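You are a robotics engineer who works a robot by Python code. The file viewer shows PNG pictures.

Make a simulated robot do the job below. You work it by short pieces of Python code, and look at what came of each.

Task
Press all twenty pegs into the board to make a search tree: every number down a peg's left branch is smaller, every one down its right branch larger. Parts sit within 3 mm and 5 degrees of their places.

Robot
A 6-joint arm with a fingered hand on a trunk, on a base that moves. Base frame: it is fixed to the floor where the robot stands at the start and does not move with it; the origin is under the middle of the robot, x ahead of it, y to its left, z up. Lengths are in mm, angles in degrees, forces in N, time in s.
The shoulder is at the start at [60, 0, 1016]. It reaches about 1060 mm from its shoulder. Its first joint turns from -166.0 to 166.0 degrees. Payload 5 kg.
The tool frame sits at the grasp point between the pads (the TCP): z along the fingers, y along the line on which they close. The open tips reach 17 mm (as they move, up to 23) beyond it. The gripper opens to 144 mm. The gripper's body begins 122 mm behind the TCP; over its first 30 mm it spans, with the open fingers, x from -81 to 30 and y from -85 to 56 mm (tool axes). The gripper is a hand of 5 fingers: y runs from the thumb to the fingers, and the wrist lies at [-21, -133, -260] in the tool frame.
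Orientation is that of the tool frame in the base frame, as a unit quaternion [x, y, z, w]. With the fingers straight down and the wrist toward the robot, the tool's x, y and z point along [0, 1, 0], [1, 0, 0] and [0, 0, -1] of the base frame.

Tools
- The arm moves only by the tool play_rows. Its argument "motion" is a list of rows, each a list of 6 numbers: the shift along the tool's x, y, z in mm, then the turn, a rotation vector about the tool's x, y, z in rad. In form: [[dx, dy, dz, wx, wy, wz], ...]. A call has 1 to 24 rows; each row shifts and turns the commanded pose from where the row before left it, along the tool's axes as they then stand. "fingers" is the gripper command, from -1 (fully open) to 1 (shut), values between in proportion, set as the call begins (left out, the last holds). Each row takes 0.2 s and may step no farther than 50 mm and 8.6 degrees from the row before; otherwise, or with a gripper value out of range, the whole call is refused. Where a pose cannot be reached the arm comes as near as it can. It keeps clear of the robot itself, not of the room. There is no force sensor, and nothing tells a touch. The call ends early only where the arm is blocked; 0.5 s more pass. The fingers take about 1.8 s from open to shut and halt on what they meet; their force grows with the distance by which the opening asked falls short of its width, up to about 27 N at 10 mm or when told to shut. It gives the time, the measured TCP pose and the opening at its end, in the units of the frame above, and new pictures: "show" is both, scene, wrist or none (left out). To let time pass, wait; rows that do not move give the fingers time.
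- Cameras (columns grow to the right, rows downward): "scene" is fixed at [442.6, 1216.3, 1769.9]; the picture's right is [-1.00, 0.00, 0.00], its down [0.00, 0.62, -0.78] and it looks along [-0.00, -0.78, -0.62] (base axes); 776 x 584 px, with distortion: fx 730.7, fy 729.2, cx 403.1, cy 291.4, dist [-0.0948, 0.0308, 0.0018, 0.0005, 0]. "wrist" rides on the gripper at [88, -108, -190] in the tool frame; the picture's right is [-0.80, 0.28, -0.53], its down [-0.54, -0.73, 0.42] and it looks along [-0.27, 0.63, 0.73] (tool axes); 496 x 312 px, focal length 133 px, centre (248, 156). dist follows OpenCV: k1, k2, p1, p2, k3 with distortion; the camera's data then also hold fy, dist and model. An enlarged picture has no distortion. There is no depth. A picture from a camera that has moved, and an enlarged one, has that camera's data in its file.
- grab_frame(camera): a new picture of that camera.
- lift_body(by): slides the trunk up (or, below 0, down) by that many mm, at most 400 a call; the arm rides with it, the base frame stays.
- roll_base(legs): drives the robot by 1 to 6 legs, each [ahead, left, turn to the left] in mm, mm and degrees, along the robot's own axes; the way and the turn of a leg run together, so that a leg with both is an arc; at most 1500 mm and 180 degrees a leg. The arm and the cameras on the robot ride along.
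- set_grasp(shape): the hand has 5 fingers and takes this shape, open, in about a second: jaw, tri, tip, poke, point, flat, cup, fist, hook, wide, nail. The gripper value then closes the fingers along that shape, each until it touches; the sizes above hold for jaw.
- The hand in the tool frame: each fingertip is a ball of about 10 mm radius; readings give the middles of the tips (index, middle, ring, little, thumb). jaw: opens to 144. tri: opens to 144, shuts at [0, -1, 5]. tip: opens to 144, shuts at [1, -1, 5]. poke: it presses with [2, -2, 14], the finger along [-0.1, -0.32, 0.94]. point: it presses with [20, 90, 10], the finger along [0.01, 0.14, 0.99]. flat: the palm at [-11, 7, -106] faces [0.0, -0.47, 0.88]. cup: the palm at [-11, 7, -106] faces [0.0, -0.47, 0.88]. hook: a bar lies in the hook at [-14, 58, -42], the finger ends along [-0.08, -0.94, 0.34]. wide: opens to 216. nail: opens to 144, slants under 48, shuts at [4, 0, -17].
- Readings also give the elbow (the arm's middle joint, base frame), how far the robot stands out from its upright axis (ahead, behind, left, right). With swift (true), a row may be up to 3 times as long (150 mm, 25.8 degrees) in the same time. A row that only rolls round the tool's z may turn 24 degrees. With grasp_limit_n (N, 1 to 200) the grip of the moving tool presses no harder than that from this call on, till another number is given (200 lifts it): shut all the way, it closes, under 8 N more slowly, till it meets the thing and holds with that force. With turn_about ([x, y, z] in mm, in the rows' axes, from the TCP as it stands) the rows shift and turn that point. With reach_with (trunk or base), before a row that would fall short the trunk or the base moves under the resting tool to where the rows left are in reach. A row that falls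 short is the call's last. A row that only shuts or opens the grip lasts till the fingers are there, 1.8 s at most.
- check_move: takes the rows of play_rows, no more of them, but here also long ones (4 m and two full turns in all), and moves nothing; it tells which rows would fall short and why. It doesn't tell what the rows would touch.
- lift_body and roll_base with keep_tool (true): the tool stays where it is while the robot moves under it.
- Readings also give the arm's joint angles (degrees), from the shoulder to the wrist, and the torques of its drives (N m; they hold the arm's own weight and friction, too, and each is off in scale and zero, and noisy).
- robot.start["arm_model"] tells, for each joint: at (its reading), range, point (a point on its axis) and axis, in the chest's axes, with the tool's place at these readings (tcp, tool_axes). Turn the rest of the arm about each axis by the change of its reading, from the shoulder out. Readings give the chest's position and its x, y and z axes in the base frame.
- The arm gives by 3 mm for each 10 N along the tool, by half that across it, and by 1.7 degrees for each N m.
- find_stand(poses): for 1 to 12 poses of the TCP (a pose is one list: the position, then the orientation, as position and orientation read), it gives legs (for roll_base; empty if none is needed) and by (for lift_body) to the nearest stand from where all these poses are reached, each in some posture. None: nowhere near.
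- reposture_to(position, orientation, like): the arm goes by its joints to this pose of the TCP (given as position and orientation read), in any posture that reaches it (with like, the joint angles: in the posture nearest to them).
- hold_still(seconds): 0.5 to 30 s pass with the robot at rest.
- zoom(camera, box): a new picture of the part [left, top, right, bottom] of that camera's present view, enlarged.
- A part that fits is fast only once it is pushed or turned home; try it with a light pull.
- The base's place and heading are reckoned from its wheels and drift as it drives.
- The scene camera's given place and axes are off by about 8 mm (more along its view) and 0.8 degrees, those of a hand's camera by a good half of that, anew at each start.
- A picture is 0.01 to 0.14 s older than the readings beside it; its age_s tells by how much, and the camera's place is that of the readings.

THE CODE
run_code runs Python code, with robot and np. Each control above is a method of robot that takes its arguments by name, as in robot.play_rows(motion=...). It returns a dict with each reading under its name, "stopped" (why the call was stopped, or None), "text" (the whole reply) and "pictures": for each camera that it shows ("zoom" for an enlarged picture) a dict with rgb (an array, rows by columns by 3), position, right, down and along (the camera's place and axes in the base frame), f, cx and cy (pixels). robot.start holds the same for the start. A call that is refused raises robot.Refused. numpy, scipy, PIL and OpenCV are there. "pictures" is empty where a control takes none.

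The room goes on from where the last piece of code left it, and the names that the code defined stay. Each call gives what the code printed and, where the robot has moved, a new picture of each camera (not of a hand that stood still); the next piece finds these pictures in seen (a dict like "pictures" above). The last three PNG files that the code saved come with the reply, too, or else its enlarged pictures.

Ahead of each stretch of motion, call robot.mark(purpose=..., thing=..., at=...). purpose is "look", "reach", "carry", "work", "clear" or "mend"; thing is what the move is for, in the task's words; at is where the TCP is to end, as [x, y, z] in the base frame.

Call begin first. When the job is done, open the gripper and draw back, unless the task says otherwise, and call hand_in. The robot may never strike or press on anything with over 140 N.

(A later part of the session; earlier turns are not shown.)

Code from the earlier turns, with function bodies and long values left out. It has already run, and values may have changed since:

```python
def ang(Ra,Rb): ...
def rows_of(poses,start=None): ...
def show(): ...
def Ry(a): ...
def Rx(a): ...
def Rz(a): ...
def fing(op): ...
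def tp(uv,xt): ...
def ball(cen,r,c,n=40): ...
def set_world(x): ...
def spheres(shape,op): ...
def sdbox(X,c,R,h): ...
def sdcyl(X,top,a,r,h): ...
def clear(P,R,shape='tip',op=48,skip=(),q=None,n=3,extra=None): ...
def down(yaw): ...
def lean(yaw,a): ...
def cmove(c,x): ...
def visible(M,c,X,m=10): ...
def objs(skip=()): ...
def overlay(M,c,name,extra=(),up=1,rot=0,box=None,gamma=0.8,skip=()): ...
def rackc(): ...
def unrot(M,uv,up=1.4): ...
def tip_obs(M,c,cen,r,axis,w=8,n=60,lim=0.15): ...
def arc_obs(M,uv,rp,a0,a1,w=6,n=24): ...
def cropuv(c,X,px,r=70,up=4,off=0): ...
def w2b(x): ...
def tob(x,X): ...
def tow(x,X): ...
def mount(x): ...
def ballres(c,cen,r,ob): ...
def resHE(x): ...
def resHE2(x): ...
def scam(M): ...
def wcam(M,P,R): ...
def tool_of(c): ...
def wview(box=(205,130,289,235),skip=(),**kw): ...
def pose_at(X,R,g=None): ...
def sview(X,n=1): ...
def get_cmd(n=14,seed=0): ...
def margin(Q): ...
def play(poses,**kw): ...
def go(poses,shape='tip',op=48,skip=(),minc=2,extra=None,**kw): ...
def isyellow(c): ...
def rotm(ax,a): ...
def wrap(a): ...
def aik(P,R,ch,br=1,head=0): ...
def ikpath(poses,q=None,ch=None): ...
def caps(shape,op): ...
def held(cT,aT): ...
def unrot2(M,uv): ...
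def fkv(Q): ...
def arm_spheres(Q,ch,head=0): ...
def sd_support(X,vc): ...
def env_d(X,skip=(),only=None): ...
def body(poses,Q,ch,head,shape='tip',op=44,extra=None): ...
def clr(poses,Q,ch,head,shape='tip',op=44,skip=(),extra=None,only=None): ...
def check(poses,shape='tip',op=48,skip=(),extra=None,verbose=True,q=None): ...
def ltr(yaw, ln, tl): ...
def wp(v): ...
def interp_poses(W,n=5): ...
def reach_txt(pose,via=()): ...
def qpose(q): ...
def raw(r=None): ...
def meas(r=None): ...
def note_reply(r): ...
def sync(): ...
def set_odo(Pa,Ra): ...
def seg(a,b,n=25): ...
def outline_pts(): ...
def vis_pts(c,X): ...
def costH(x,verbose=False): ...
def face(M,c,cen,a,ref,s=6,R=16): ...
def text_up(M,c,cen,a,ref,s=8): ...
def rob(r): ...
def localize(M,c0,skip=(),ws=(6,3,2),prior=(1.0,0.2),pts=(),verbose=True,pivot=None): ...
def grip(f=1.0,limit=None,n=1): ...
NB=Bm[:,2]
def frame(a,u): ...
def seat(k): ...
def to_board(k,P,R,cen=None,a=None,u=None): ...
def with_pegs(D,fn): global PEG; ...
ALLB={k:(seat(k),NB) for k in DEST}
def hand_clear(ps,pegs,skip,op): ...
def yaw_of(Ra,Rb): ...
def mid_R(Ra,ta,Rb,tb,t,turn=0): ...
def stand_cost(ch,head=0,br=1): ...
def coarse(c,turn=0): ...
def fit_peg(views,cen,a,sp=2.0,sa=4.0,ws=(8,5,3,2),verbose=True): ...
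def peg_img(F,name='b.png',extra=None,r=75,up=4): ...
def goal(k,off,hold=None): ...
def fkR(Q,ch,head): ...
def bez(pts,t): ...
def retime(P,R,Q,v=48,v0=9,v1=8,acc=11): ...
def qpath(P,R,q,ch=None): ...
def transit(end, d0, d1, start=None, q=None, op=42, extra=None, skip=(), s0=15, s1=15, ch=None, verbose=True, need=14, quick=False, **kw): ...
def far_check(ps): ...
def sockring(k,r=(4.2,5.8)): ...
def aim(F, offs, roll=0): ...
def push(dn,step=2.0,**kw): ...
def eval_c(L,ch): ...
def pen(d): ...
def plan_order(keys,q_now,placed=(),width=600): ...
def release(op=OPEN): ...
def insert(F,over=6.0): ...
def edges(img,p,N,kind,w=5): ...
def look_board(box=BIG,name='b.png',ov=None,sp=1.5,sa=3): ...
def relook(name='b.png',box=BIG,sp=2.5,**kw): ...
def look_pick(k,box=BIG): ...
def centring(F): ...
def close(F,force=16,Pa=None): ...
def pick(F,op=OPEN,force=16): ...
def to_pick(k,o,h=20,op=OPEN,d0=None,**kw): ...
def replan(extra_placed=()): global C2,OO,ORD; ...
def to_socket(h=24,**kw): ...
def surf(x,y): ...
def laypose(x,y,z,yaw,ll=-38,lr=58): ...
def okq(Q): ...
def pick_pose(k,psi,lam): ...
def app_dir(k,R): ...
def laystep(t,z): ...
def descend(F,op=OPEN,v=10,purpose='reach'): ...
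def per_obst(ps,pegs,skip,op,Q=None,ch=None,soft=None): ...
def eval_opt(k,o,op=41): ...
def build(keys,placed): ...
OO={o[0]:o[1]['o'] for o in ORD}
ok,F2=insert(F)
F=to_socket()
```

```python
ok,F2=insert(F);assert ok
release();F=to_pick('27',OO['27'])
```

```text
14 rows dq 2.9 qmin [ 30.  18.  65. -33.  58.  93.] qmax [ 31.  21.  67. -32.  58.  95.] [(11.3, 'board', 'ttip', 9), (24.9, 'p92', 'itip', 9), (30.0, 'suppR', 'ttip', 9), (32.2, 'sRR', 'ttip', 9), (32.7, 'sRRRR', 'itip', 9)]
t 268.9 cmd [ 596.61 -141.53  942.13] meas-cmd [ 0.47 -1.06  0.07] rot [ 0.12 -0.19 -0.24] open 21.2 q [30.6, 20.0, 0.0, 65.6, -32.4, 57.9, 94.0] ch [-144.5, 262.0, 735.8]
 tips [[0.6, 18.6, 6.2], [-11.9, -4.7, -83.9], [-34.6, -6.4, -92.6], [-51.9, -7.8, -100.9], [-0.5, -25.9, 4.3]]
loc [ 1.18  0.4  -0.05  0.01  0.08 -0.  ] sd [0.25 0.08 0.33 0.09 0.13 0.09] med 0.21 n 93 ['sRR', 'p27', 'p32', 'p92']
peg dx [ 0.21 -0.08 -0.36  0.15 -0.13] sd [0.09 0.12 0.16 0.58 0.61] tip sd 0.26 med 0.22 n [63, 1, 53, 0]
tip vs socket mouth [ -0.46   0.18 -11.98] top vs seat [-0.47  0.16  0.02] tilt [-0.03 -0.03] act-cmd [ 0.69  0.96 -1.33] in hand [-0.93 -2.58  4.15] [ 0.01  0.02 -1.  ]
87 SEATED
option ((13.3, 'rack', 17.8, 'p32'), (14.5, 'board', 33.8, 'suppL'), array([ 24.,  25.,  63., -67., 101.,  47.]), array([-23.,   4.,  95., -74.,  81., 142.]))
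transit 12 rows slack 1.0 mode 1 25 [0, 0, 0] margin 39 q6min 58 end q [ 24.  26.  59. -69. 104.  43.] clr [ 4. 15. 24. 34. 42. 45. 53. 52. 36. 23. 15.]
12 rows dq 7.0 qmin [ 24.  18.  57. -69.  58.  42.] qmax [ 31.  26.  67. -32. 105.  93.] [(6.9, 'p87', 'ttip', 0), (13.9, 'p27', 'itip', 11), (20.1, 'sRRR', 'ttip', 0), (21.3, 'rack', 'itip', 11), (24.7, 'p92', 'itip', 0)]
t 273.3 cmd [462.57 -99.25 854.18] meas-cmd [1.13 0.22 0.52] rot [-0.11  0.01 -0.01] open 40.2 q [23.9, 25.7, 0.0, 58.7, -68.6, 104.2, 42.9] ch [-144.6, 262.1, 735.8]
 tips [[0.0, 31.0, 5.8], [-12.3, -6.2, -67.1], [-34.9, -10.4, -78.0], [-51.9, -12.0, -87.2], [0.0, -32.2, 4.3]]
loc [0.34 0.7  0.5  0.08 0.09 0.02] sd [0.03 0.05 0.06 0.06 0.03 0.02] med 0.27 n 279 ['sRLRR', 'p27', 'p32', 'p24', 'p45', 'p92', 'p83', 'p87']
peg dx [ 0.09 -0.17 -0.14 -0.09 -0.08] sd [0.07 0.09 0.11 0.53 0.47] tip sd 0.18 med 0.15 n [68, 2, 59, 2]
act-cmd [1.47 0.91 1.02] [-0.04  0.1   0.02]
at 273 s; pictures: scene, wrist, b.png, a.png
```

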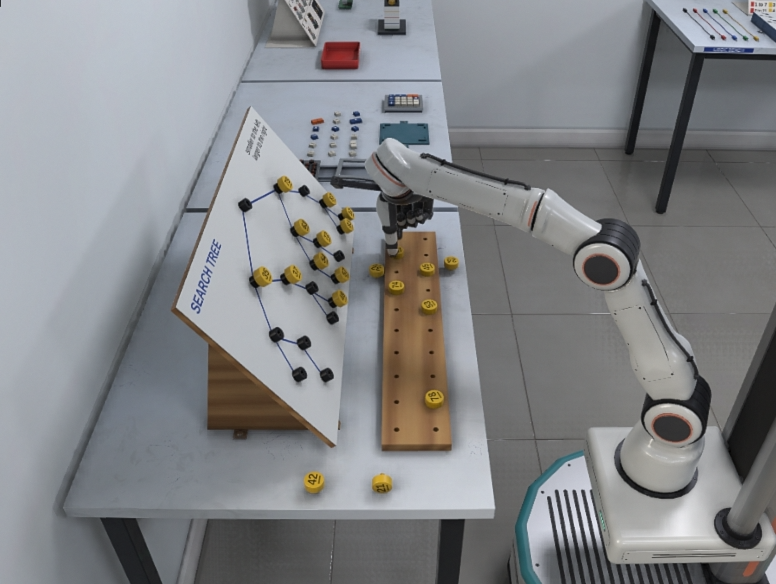

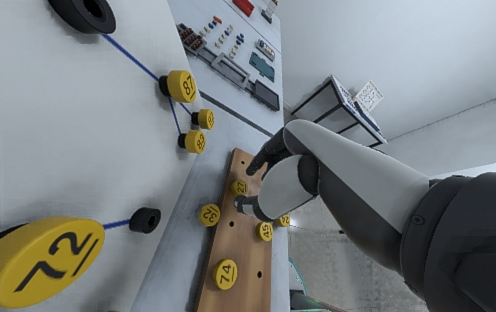

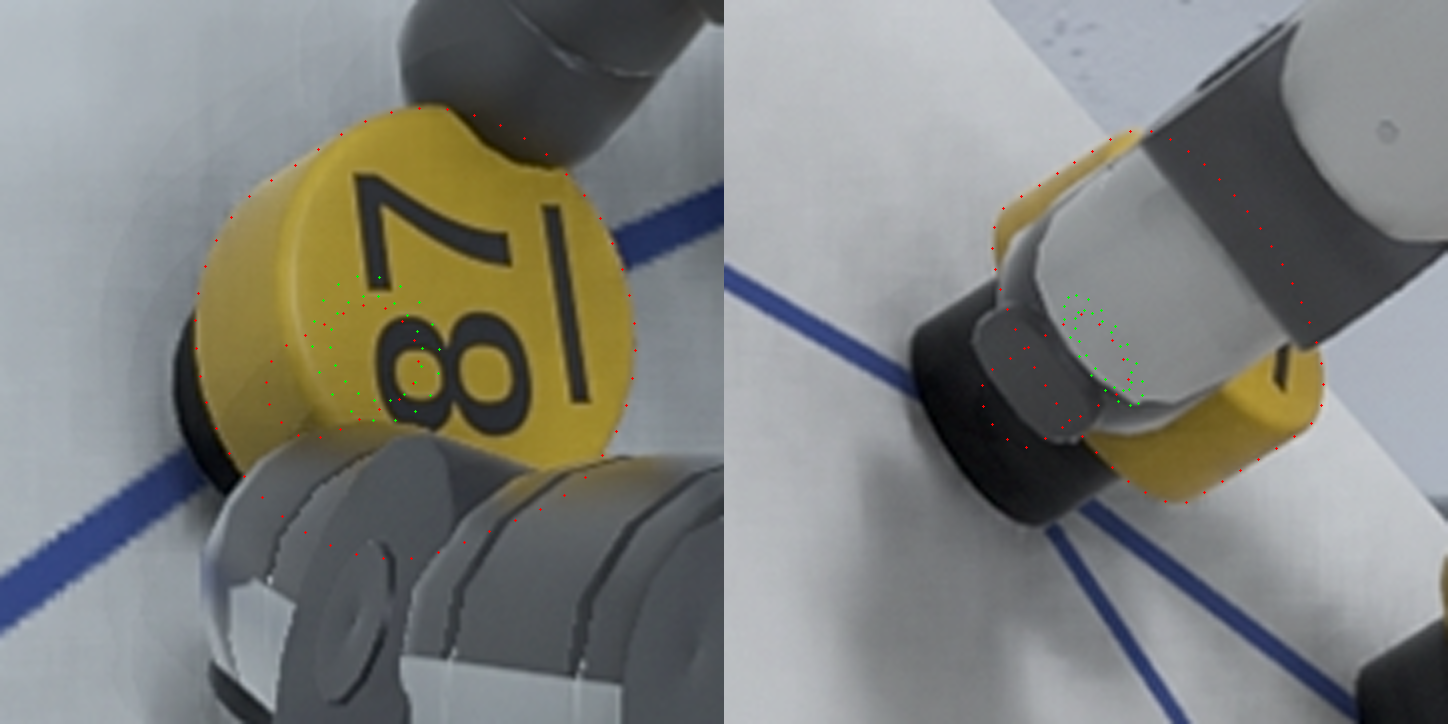

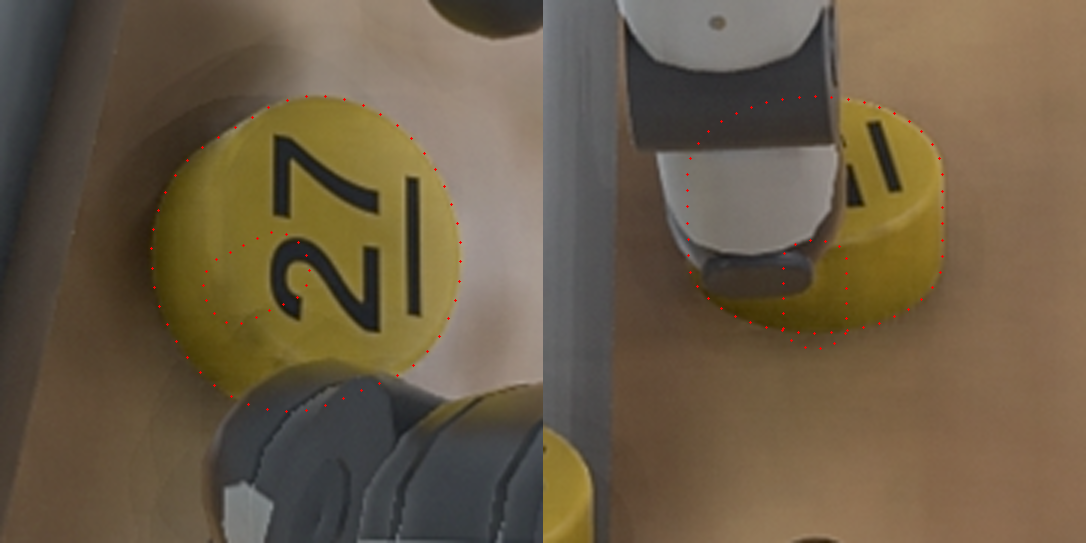

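```python
F=pick(F);F=to_socket()
```

```text
4 rows dq 1.7 qmin [ 24.  25.  60. -68. 100.  44.] qmax [ 24.  25.  63. -67. 103.  47.] [(0.3, 'rack', 'itip', 3), (4.7, 'p27', 'ttip', 2), (18.2, 'table', 'itip', 3), (18.9, 'p32', 'ttip', 3), (51.1, 'p45', 'ttip', 3)]
drift in descent [-1.04  0.11  0.52] [[0.0, 31.0, 5.8], [0.0, -32.2, 4.3]]
t 276.5 cmd [ 461.11 -100.17  833.17] meas-cmd [0.09 0.63 0.73] rot [-0.12 -0.1  -0.01] open 26.2 q [24.1, 24.6, 0.0, 63.2, -67.1, 100.4, 46.6] ch [-144.7, 262.2, 735.8]
 tips [[0.6, 22.0, 6.0], [-11.7, -5.1, -81.9], [-35.6, -8.4, -91.5], [-52.2, -9.3, -99.5], [0.5, -23.2, 4.5]]
pinch width 45.2
peg dx [1.46 0.18 0.63 0.87 2.03] sd [0.19 0.28 0.48 0.78 1.15] tip sd 0.62 med 0.13 n [62, 0]
in hand [1.37 0.39 3.34] [-0.02  0.04 -1.  ]
transit 15 rows slack 1.0 mode 1 25 [0, 0, 0] margin 20 q6min 87 end q [-25.   3.  94. -76.  87. 139.] clr [-13.   9.  20.  27.  30.  51.  50.  55.  39.  23.  14.]
15 rows dq 9.7 qmin [-25.  -1.  60. -76.  87.  43.] qmax [ 24.  25.  94. -61. 104. 139.] [(-8.2, 'rack', 'held', 0), (9.7, 'table', 'held', 0), (11.8, 'sLLRL', 'held', 14), (24.4, 'p32', 'ttip', 0), (26.0, 'board', 'held', 14)]
t 280.5 cmd [536.79 334.13 902.61] meas-cmd [ 0.28 -0.49  1.59] rot [ 0.12 -0.24  0.05] open 25.7 q [-24.4, 2.3, 0.0, 94.3, -75.4, 86.4, 139.0] ch [-143.8, 264.6, 736.1]
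 tips [[0.6, 22.0, 6.0], [-12.0, -2.8, -83.3], [-35.6, -5.6, -93.1], [-53.7, -8.1, -99.4], [0.9, -24.7, 4.2]]
loc [ 1.48  0.49  0.08 -0.07  0.03 -0.12] sd [0.08 0.05 0.08 0.01 0.01 0.01] med 0.23 n 895 ['s0', 'sLL', 'sLLL', 'sLLR', 'sLLRL', 'sLRR', 'sLRRL', 'sRLRR', 'sRR', 'p32', 'p74', 'p24', 'p45', 'p53', 'p37', 'p35', 'p57', 'p75', 'p72', 'p92', 'p83', 'p54', 'p63', 'p48', 'p87']
peg dx [0.53 0.   0.33 1.35 0.76] sd [0.05 0.1  0.14 0.32 0.47] tip sd 0.21 med 0.14 n [73, 1, 42, 9]
tip vs socket mouth [ 0.31  2.59 11.27] top vs seat [-0.05  3.1  23.27] tilt [-0.78  1.14] act-cmd [ 0.03  2.38 -0.49] in hand [2.01 0.05 3.57] [ 0.    0.01 -1.  ]
text angle 0.12322539902653458
at 281 s; pictures: scene, wrist, b.png, c.png
```

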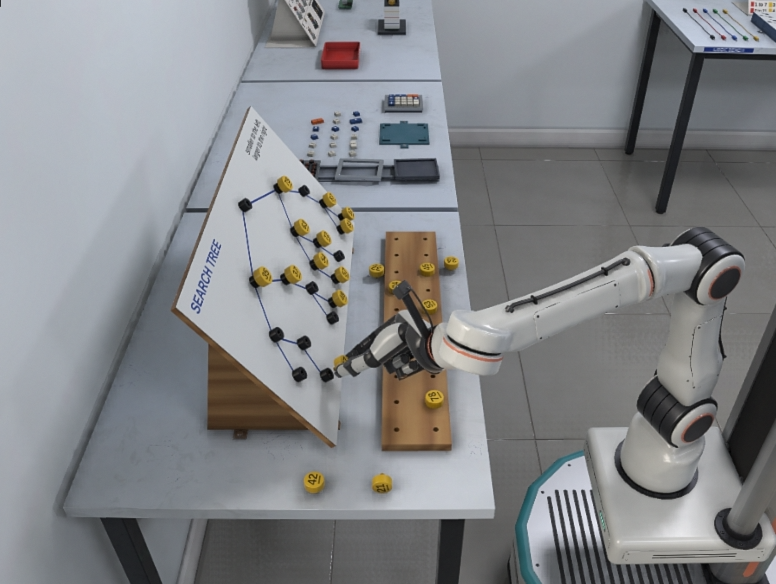

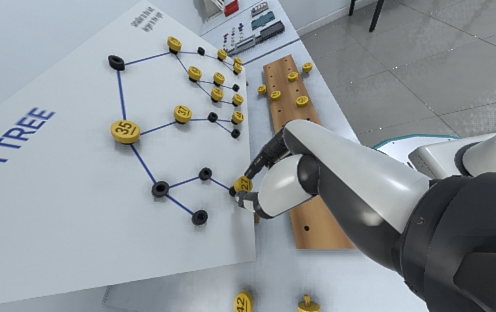

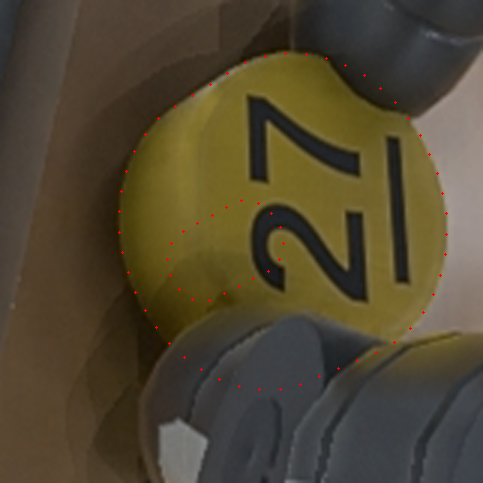

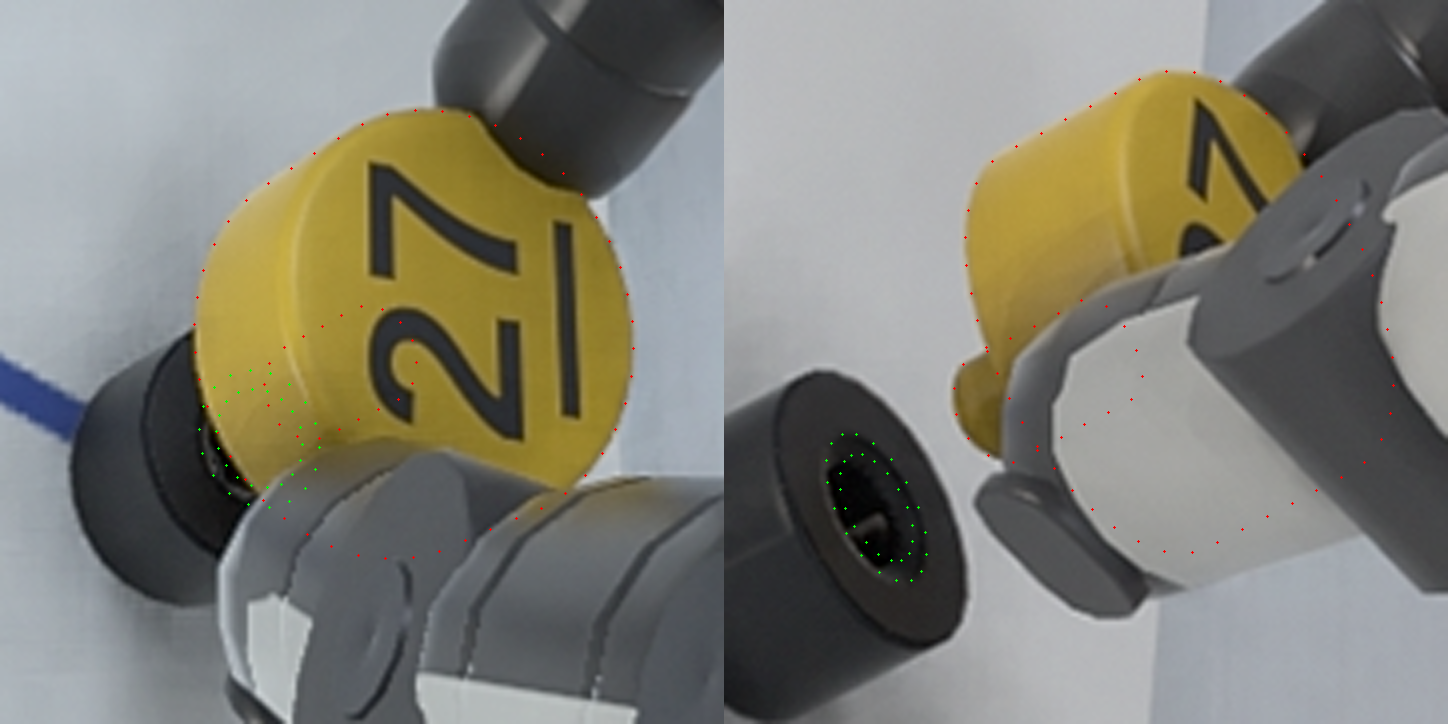

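```python
ok,F2=insert(F);assert ok
release();F=to_pick('78',OO['78'])
```

```text
14 rows dq 2.6 qmin [-24.   2.  95. -75.  82. 141.] qmax [-23.   5.  96. -75.  84. 143.] [(11.1, 'board', 'ttip', 9), (31.0, 'suppL', 'ttip', 9), (38.5, 'rack', 'l2', 9), (39.9, 'sLLL', 'ttip', 9), (45.6, 'p78', 'l3', 9)]
t 283.5 cmd [553.11 334.23 887.32] meas-cmd [ 1.86 -0.5   1.28] rot [ 0.02 -0.02  0.04] open 25.3 q [-23.4, 4.1, 0.0, 94.6, -74.5, 82.3, 142.1] ch [-143.6, 264.7, 736.1]
 tips [[0.6, 22.0, 6.0], [-12.0, -2.8, -83.3], [-35.6, -5.6, -93.1], [-53.7, -8.1, -99.4], [0.9, -24.7, 4.2]]
loc [ 0.96  0.54  0.14 -0.04 -0.01 -0.1 ] sd [0.07 0.04 0.07 0.01 0.01 0.01] med 0.24 n 884 ['s0', 'sLL', 'sLLL', 'sLLR', 'sLRR', 'sLRRL', 'sRLRR', 'sRR', 'p32', 'p74', 'p24', 'p45', 'p53', 'p37', 'p35', 'p57', 'p75', 'p72', 'p92', 'p83', 'p54', 'p63', 'p48', 'p87']
peg dx [ 0.01  0.23 -0.19  0.13 -0.11] sd [0.06 0.1  0.15 0.49 0.48] tip sd 0.21 med 0.17 n [70, 1, 44, 0]
tip vs socket mouth [ -0.29   0.1  -11.98] top vs seat [-0.25  0.24  0.02] tilt [0.07 0.32] act-cmd [-0.01  2.77 -1.5 ] in hand [ 1.81 -0.11  3.68] [ 0.    0.02 -1.  ]
27 SEATED
option ((13.3, 'rack', 22.3, 'table'), (14.5, 'board', 25.3, 'p87'), array([-24.,   6.,  88., -78., 126.,  67.]), array([ 26.,  25.,  52., -37.,  67.,  89.]))
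transit 12 rows slack 1.0 mode 1 25 [0, 0, 0] margin 21 q6min 82 end q [-24.   6.  85. -81. 130.  63.] clr [ 5. 16. 27. 43. 61. 61. 55. 42. 32. 23. 15.]
12 rows dq 10.7 qmin [-24.   0.  84. -82.  83.  62.] qmax [-24.   6.  96. -72. 131. 142.] [(8.0, 'p27', 'ttip', 0), (13.9, 'p78', 'itip', 11), (20.9, 'sLLRL', 'ttip', 0), (21.3, 'rack', 'itip', 11), (27.2, 'board', 'ttip', 0)]
t 288.1 cmd [391.81 340.68 854.18] meas-cmd [ 1.46 -0.69  1.62] rot [ 0.11 -0.11 -0.25] open 39.5 q [-23.5, 6.4, 0.0, 84.3, -81.2, 129.7, 63.1] ch [-143.8, 264.6, 736.1]
 tips [[-0.1, 31.6, 5.4], [-11.0, -5.4, -67.7], [-36.1, -9.8, -79.7], [-51.0, -11.9, -88.5], [-0.1, -32.6, 4.3]]
loc [ 0.6   0.32  0.04 -0.09  0.01  0.1 ] sd [0.06 0.07 0.1  0.01 0.02 0.01] med 0.24 n 586 ['sLLR', 'sLRR', 'sLRRL', 'sRLRR', 'p32', 'p74', 'p24', 'p45', 'p53', 'p78', 'p57', 'p72', 'p92', 'p83', 'p54', 'p48', 'p27']
peg dx [-0.03  0.07  0.13 -0.93  0.25] sd [0.05 0.11 0.16 0.5  0.85] tip sd 0.3 med 0.18 n [81, 2, 51, 0]
act-cmd [ 2.06 -0.37  1.66] [ 0.02 -0.1  -0.15]
at 288 s; pictures: scene, wrist, b.png, a.png
```

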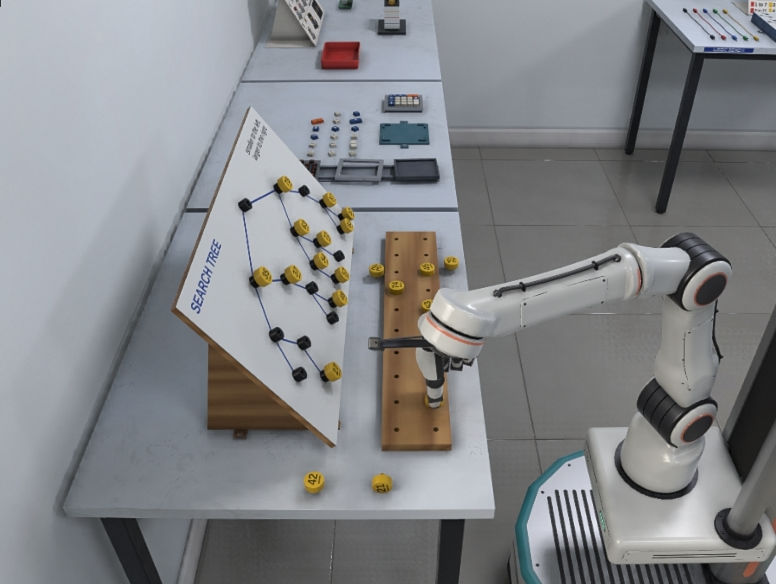

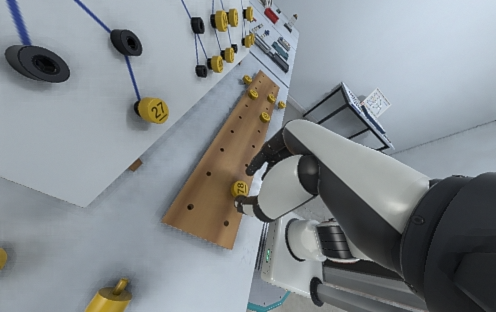

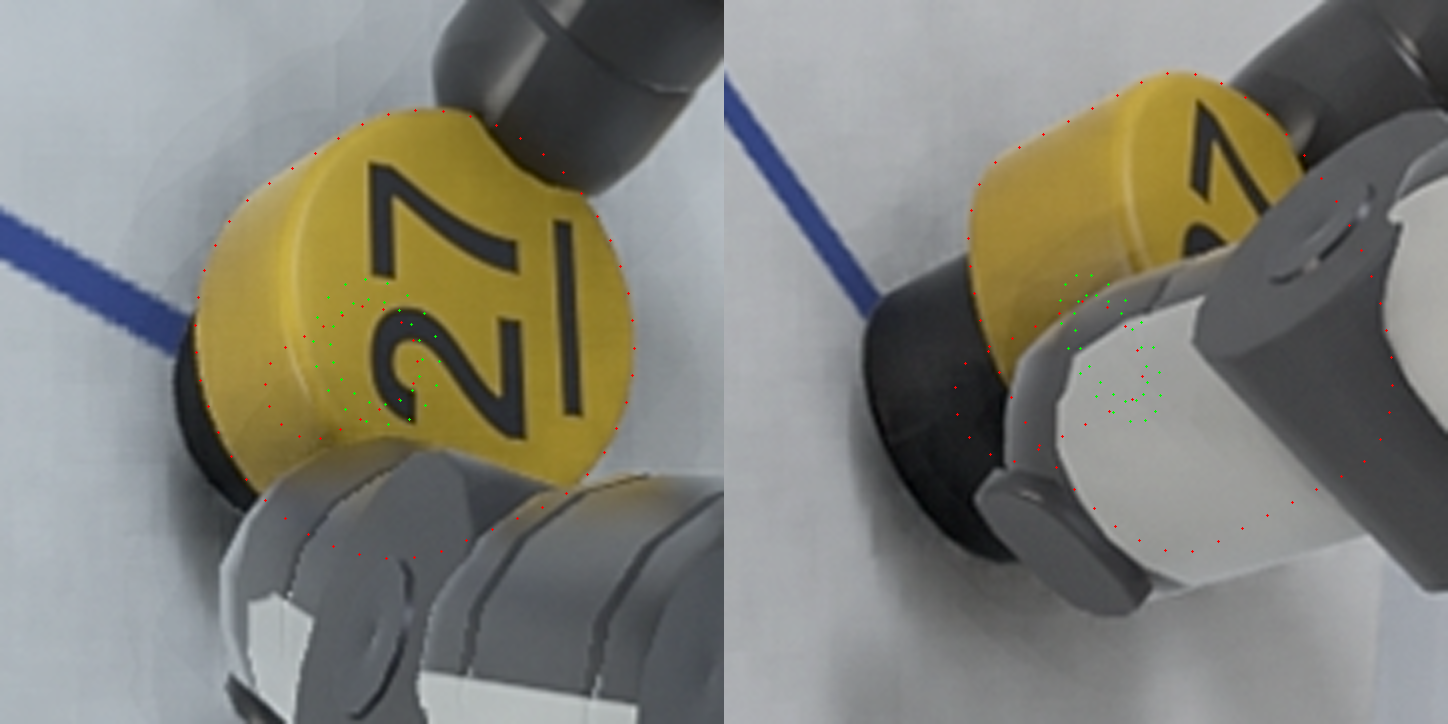

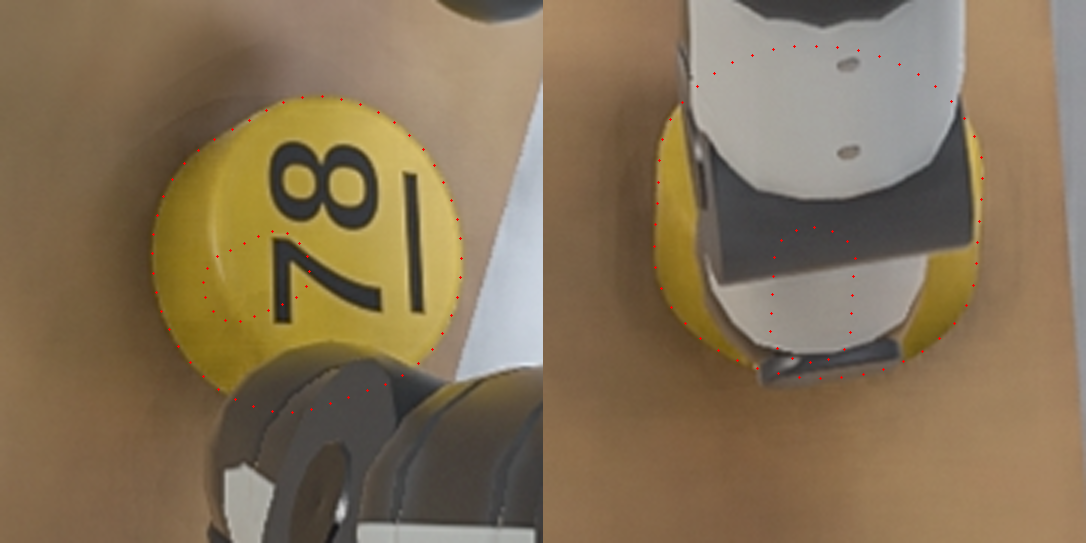

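```python
F=pick(F);F=to_socket()
```

```text
4 rows dq 1.7 qmin [-24.   6.  86. -80. 125.  65.] qmax [-24.   6.  88. -78. 128.  68.] [(-0.3, 'rack', 'itip', 3), (6.3, 'p78', 'ttip', 2), (17.6, 'table', 'itip', 3), (128.0, 'p21', 'tmid', 3), (142.3, 'p27', 'iprox', 3)]
drift in descent [ 0.46 -1.27  1.16] [[-0.1, 30.0, 5.7], [-0.1, -32.6, 4.3]]
t 291.3 cmd [389.75 341.06 832.52] meas-cmd [ 1.82 -1.87  2.28] rot [-0.   -0.11 -0.02] open 27.8 q [-23.7, 6.0, 0.0, 87.8, -78.4, 125.7, 67.5] ch [-143.9, 264.6, 736.1]
 tips [[1.4, 21.9, 5.6], [-12.2, -4.3, -81.7], [-34.7, -7.9, -92.0], [-51.8, -8.1, -100.5], [0.3, -24.5, 4.2]]
pinch width 46.4
peg dx [ 0.22 -0.19 -0.07  0.81  1.05] sd [0.19 0.27 0.48 0.8  1.03] tip sd 0.6 med 0.15 n [64, 3]
in hand [ 0.14 -0.08  2.63] [-0.01  0.02 -1.  ]
transit 16 rows slack 1.0 mode 1 25 [0, 0, 0] margin 22 q6min 70 end q [ 26.  23.  53. -38.  70.  87.] clr [-13.   9.  26.  48.  74.  69.  57.  39.  47.  24.  14.]
16 rows dq 6.4 qmin [-24.   1.  53. -81.  70.  64.] qmax [ 27.  23.  87. -38. 129.  87.] [(-7.8, 'rack', 'held', 0), (10.1, 'table', 'held', 0), (11.8, 'sRR', 'held', 15), (26.0, 'board', 'held', 15), (37.3, 'p87', 'itip', 15)]
t 295.7 cmd [ 616.18 -102.32 1007.55] meas-cmd [ 0.31 -1.68  0.75] rot [ 0.01 -0.   -0.05] open 26.8 q [26.4, 23.0, 0.0, 52.2, -37.7, 70.0, 87.1] ch [-143.9, 262.6, 736.1]
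 tips [[1.4, 21.9, 5.6], [-11.9, -3.9, -83.0], [-36.3, -5.2, -92.4], [-51.8, -8.1, -100.5], [1.3, -24.3, 4.2]]
loc [ 1.3   0.63 -0.46  0.12 -0.   -0.05] sd [0.17 0.08 0.2  0.06 0.07 0.07] med 0.25 n 175 ['sRLRR', 'sRR', 'p32', 'p75', 'p72', 'p87']
peg dx [ 0.78 -0.32 -0.59  0.88 -0.63] sd [0.05 0.1  0.11 0.46 0.5 ] tip sd 0.21 med 0.26 n [60, 3, 52, 8]
tip vs socket mouth [1.18 0.82 9.89] top vs seat [ 1.46  1.21 21.88] tilt [0.63 0.87] act-cmd [ 1.07  1.16 -1.14] in hand [0.36 0.24 3.61] [ 0.    0.02 -1.  ]
text angle 0.18809109956168513
at 296 s; pictures: scene, wrist, b.png, c.png
```

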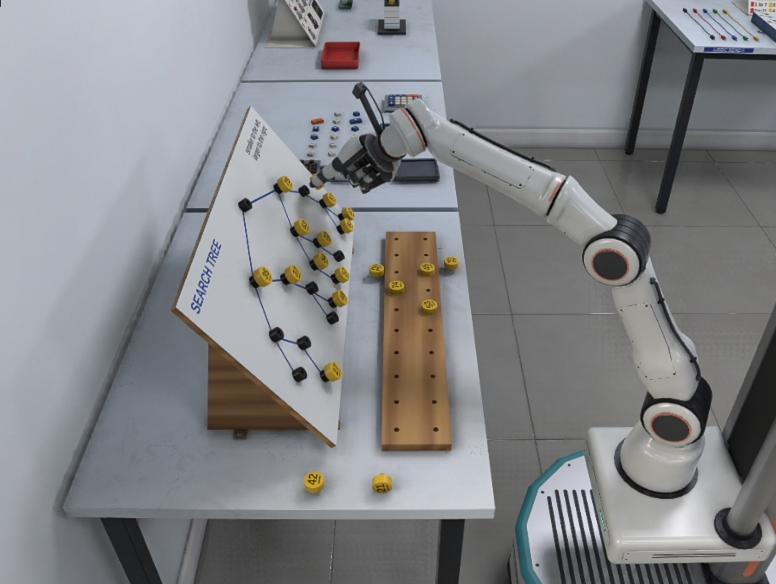

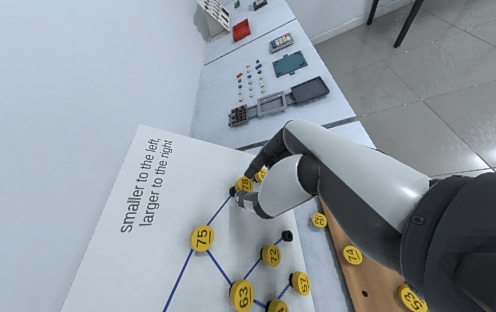

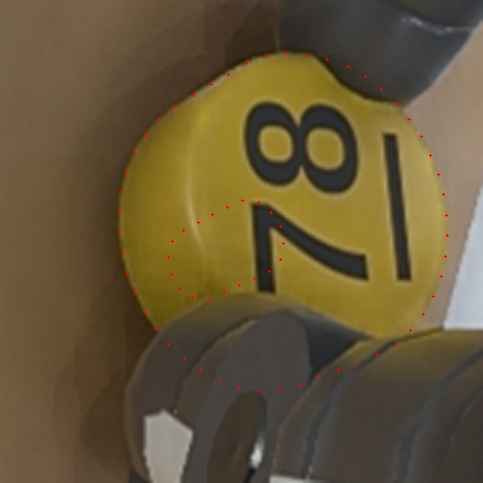

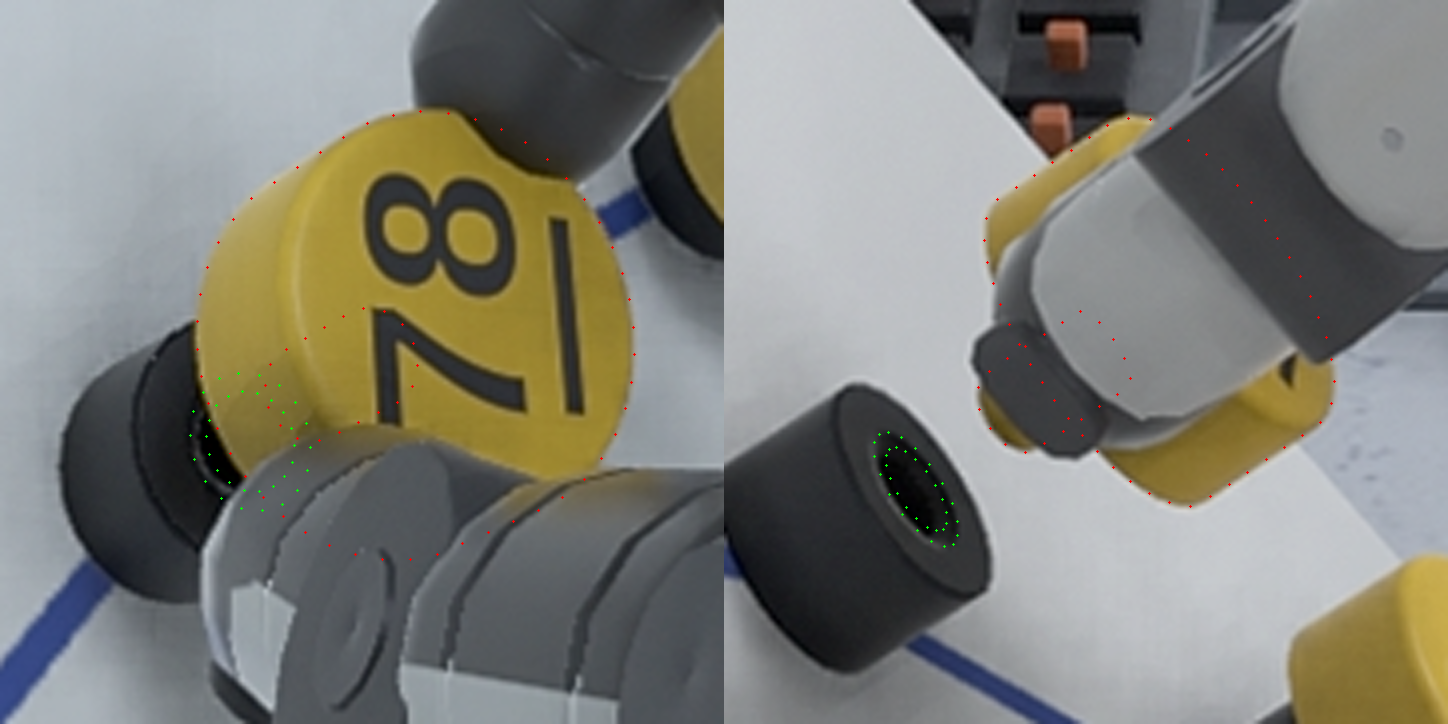

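```python
ok,F2=insert(F);assert ok
P1,R1=pick_pose('32',*OO['32']);print([t[:3] for t in clr([(P1,R1)],None,None,0,op=41)[:5]])
release();F=to_pick('32',OO['32'])
```

```text
14 rows dq 3.1 qmin [ 25.  22.  53. -39.  67.  90.] qmax [ 26.  25.  55. -38.  68.  92.] [(11.6, 'board', 'ttip', 9), (26.0, 'p87', 'idip', 9), (29.0, 'suppR', 'itip', 9), (33.3, 'p75', 'tmid', 9), (35.7, 'sRRR', 'itip', 9)]
t 298.9 cmd [ 632.42 -100.61  994.63] meas-cmd [ 3.18  0.   -0.73] rot [ 0.26 -0.01  0.13] open 26.1 q [25.4, 24.5, 0.0, 52.4, -38.4, 67.7, 90.6] ch [-143.6, 262.5, 736.1]
 tips [[0.9, 22.6, 6.2], [-11.9, -3.9, -83.0], [-36.3, -5.2, -92.4], [-51.8, -8.1, -100.5], [1.3, -22.9, 3.6]]
loc [-0.27 -0.94  0.46  0.12 -0.04 -0.07] sd [0.19 0.05 0.24 0.06 0.07 0.08] med 0.31 n 146 ['sRLRR', 'p32', 'p75', 'p72', 'p87']
peg dx [-0.05 -0.3  -0.21 -0.06 -0.33] sd [0.07 0.11 0.12 0.46 0.62] tip sd 0.22 med 0.24 n [63, 4, 52, 0]
tip vs socket mouth [ -0.06   0.12 -12.3 ] top vs seat [ 0.21  0.07 -0.3 ] tilt [ 0.59 -0.11] act-cmd [ 0.98  1.45 -2.53] in hand [0.3  0.63 3.7 ] [ 0.01  0.03 -1.  ]
78 SEATED
[(5.9, 'p32', 'ttip'), (8.3, 'rack', 'ttip'), (9.6, 'table', 'itip'), (25.8, 'p74', 'tmid'), (27.6, 'p63', 'cam')]
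option ((8.3, 'rack', 12.6, 'table'), (10.8, 'board', 21.3, 'p27'), array([ 18.,  24.,  65., -64.,  95.,  46.]), array([-10.,  18.,  60., -46., 103., 144.]))
transit 12 rows slack 1.2 mode 1 25 [0, 0, 0] margin 43 q6min 67 end q [ 18.  25.  62. -65.  99.  43.] clr [ 6. 17. 25. 29. 31. 35. 30. 33. 37. 21. 13.]
12 rows dq 6.9 qmin [ 18.  22.  52. -66.  67.  42.] qmax [ 26.  25.  62. -39.  99.  91.] [(9.1, 'p78', 'itip', 0), (11.4, 'p32', 'itip', 11), (18.3, 'rack', 'itip', 11), (22.0, 'sRR', 'itip', 0), (26.9, 'p87', 'itip', 0)]
t 303.3 cmd [504.92 -41.31 844.5 ] meas-cmd [ 0.7  -0.35  1.3 ] rot [ 0.11 -0.11  0.09] open 40.4 q [18.3, 24.7, 0.0, 61.5, -65.3, 98.6, 42.9] ch [-143.9, 262.7, 736.1]
 tips [[-0.1, 31.1, 5.8], [-11.6, -6.4, -66.7], [-35.1, -10.5, -77.7], [-52.1, -11.3, -88.6], [0.6, -31.5, 4.4]]
loc [ 0.81  1.12 -0.15 -0.09  0.01  0.08] sd [0.03 0.04 0.05 0.03 0.02 0.02] med 0.29 n 355 ['sRLRR', 'p32', 'p74', 'p24', 'p45', 'p57', 'p72', 'p92', 'p83', 'p87', 'p78']
peg dx [ 0.02 -0.12 -0.13  0.22  0.38] sd [0.06 0.1  0.14 0.48 0.57] tip sd 0.22 med 0.18 n [81, 0, 42, 8]
act-cmd [1.51 0.77 1.15] [ 0.03 -0.1   0.17]
at 303 s; pictures: scene, wrist, b.png, a.png
```

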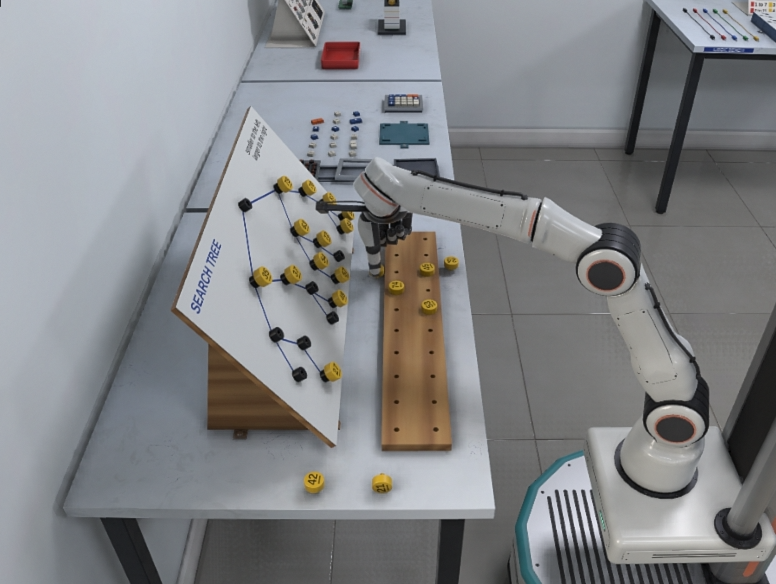

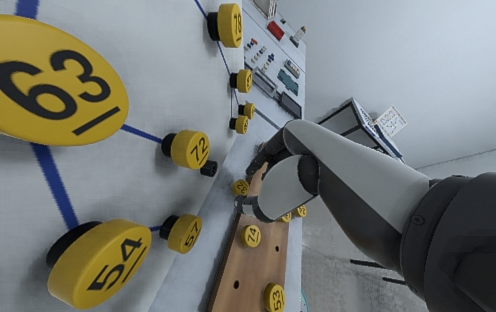

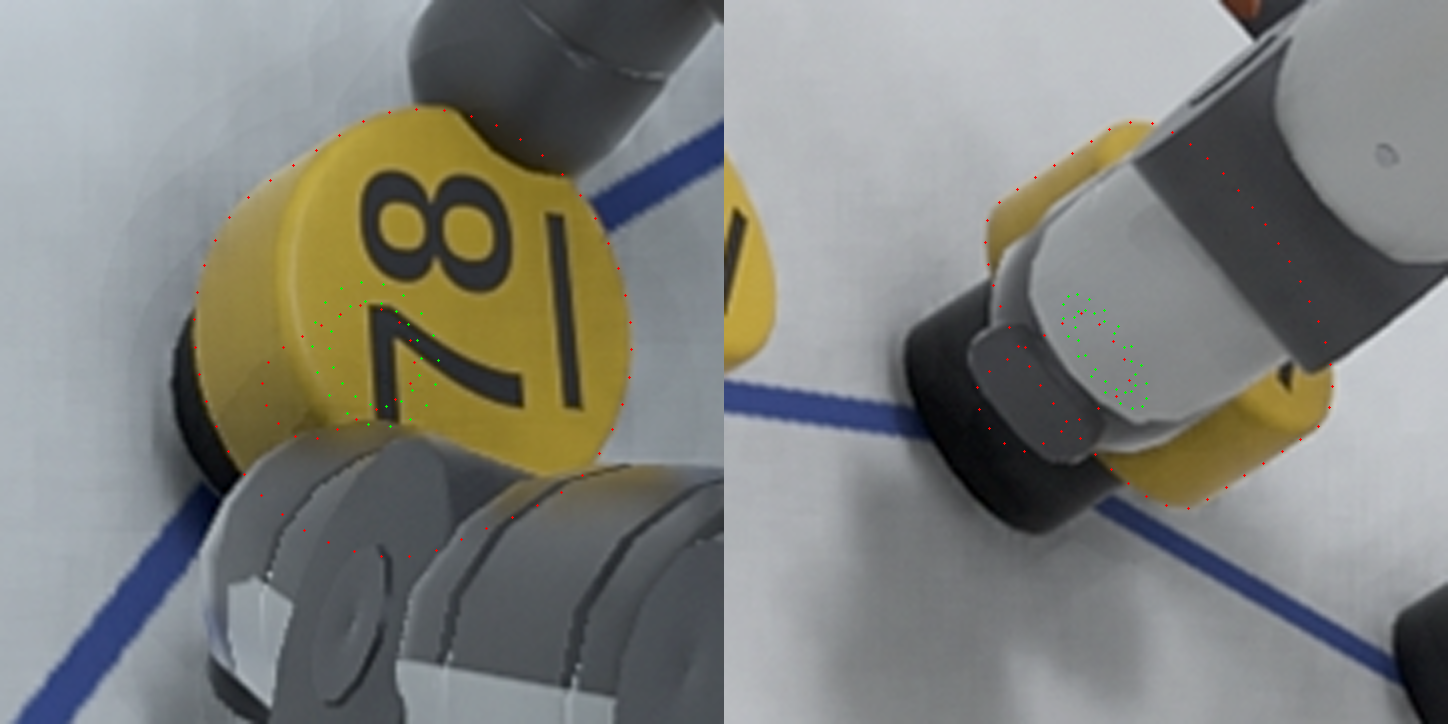

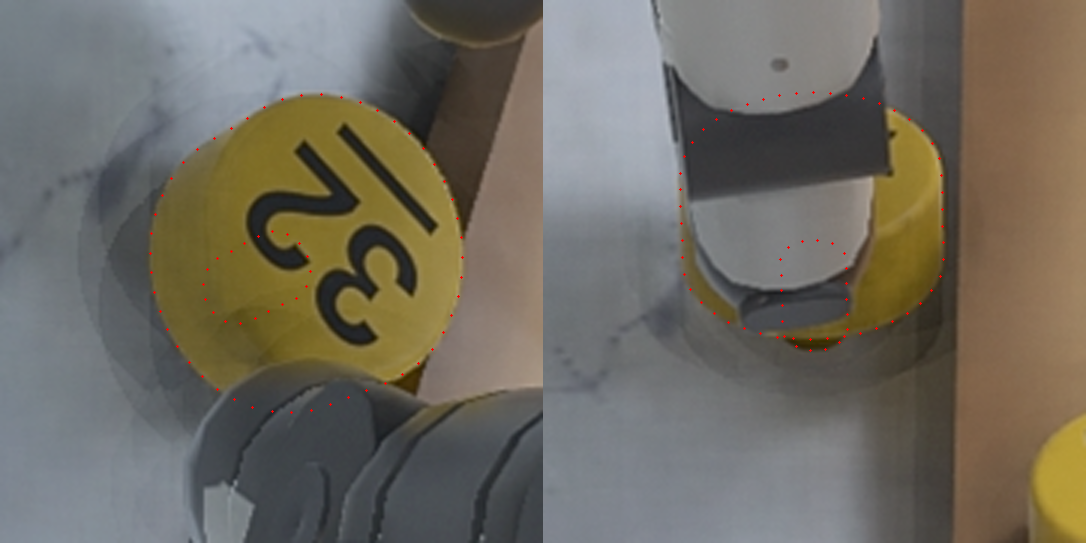

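```python
for o in((4,50),(4,55),(4,60),(0,60),(0,65)):
    pb=to_board('21',*pick_pose('21',*o));print(o,{j:round(float(v[0]),1) for j,v in per_obst([(pb[0]-NB,pb[1])],ALLB,('p21','sLLL'),41).items() if v[0]<20},eval_opt('21',o))
F=pick(F);F=to_socket()
```

```text
(4, 50) {'board': 11.4, 'sLLR': 11.0, 'p24': 7.4, 'p27': 16.3, 'p32': -3.8} ((5.7, 'table', 38.0, 'p42'), (11.0, 'sLLR', 11.4, 'board'), array([-44.,  27.,  71., -89., 104.,  -2.]), array([  10.,    6.,  113.,  112.,   65., -128.]))
(4, 55) {'board': 11.3, 'sLLR': 18.2, 'p24': 8.7, 'p27': 18.7, 'p32': 3.8} ((5.8, 'table', 38.3, 'p42'), (11.3, 'board', 18.2, 'sLLR'), array([-46.,  29.,  70., -94., 107.,  -4.]), array([   8.,    3.,  115.,  117.,   59., -131.]))
(4, 60) {'board': 11.2, 'p24': 9.9, 'p32': 11.0} ((5.8, 'table', 38.6, 'p42'), (11.2, 'board', 21.3, 'p27'), array([-47.,  31.,  70., -99., 110.,  -7.]), array([   6.,    0.,  117.,  123.,   52., -134.]))
(0, 60) {'board': 11.2, 'p24': 8.4, 'p32': 10.6} ((8.1, 'table', 39.0, 'p42'), (11.2, 'board', 21.3, 'sLL'), array([ -47.,   30.,   73., -101.,  109.,   -1.]), array([   4.,   -0.,  118.,  130.,   51., -137.]))
(0, 65) {'board': 11.1, 'p24': 9.5, 'p32': 17.8} ((7.9, 'table', 39.1, 'p42'), (11.1, 'board', 22.3, 'sLL'), array([ -48.,   32.,   73., -106.,  112.,   -4.]), array([   2.,   -2.,  119.,  138.,   45., -143.]))
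4 rows dq 1.7 qmin [ 18.  24.  63. -65.  95.  44.] qmax [ 18.  24.  66. -64.  97.  47.] [(5.1, 'p32', 'ttip', 2), (6.6, 'rack', 'ttip', 3), (8.4, 'table', 'itip', 3), (24.4, 'p74', 'tmid', 3), (28.1, 'p63', 'cam', 3)]
drift in descent [ 0.71  0.97 -0.45] [[-0.1, 31.1, 5.8], [0.6, -31.5, 4.4]]
loc [ 0.66  0.18 -0.53 -0.07  0.04  0.05] sd [0.04 0.04 0.05 0.02 0.02 0.02] med 0.35 n 328 ['sRLRR', 'p32', 'p74', 'p24', 'p45', 'p57', 'p72', 'p92', 'p83', 'p87']
peg dx [ 0.11 -0.02  0.11 -0.32  0.54] sd [0.08 0.15 0.24 0.66 0.85] tip sd 0.39 med 0.22 n [80, 0, 22, 0]
act-cmd [2.08 0.81 0.32] [ 0.04 -0.08  0.14]
off the planned pinch (tool axes) [ 0.57 -0.04  0.83]
t 306.7 cmd [503.41 -42.08 823.35] meas-cmd [1.41 0.52 1.05] rot [ 0.11 -0.11  0.09] open 26.5 q [18.4, 24.0, 0.0, 65.6, -64.0, 94.8, 46.4] ch [-143.9, 262.8, 736.1]
 tips [[0.4, 23.0, 6.4], [-11.9, -5.3, -81.8], [-35.7, -8.5, -92.1], [-51.9, -7.8, -100.2], [0.7, -25.3, 4.4]]
pinch width 48.3
peg dx [-0.2  -0.88 -0.46  0.6  -0.97] sd [0.2  0.3  0.51 0.92 1.08] tip sd 0.65 med 0.18 n [71, 1]
in hand [-0.83 -0.94 -2.29] [-0.01 -0.02 -1.  ]
transit 16 rows slack 1.0 mode 1 25 [0, 0, 0] margin 29 q6min 95 end q [-10.  14.  63. -45. 102. 143.] clr [-1. 17. 29. 24. 21. 20. 35. 47. 34. 23. 14.]
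16 rows dq 11.8 qmin [-10.  13.  58. -65.  96.  43.] qmax [ 18.  25.  65. -45. 116. 143.] [(1.9, 'rack', 'held', 0), (5.5, 'table', 'held', 0), (11.8, 'sLLR', 'held', 15), (19.8, 'p48', 'held', 7), (19.8, 'p57', 'ttip', 5)]
t 310.8 cmd [578.6  308.65 952.11] meas-cmd [ 1.56 -0.54  1.19] rot [ 0.22 -0.2   0.11] open 26.5 q [-9.5, 13.9, 0.0, 63.1, -44.4, 101.6, 143.3] ch [-145.0, 263.6, 735.8]
 tips [[0.4, 23.0, 6.4], [-12.4, -3.3, -83.6], [-36.0, -5.6, -93.2], [-52.3, -7.9, -100.5], [0.7, -25.3, 4.4]]
loc [ 0.87  0.08  1.13 -0.08  0.02 -0.18] sd [0.06 0.03 0.06 0.01 0.02 0.01] med 0.24 n 528 ['sLL', 'sLLL', 'sLLR', 'sLRR', 'sLRRL', 'sRLRR', 'p74', 'p42', 'p53', 'p37', 'p35', 'p57', 'p72', 'p54', 'p48', 'p27']
peg dx [ 0.31  0.09 -0.54 -0.52 -0.99] sd [0.04 0.05 0.07 0.31 0.24] tip sd 0.11 med 0.2 n [74, 0, 58, 15]
tip vs socket mouth [ 0.04  3.29 10.78] top vs seat [ 0.5   2.97 22.77] tilt [ 1.01 -0.71] act-cmd [ 0.48  3.29 -0.66] in hand [-0.91 -0.62 -1.73] [ 0. -0. -1.]
text angle -0.08552539675336025
at 311 s; pictures: scene, wrist, a.png, b.png, c.png
```

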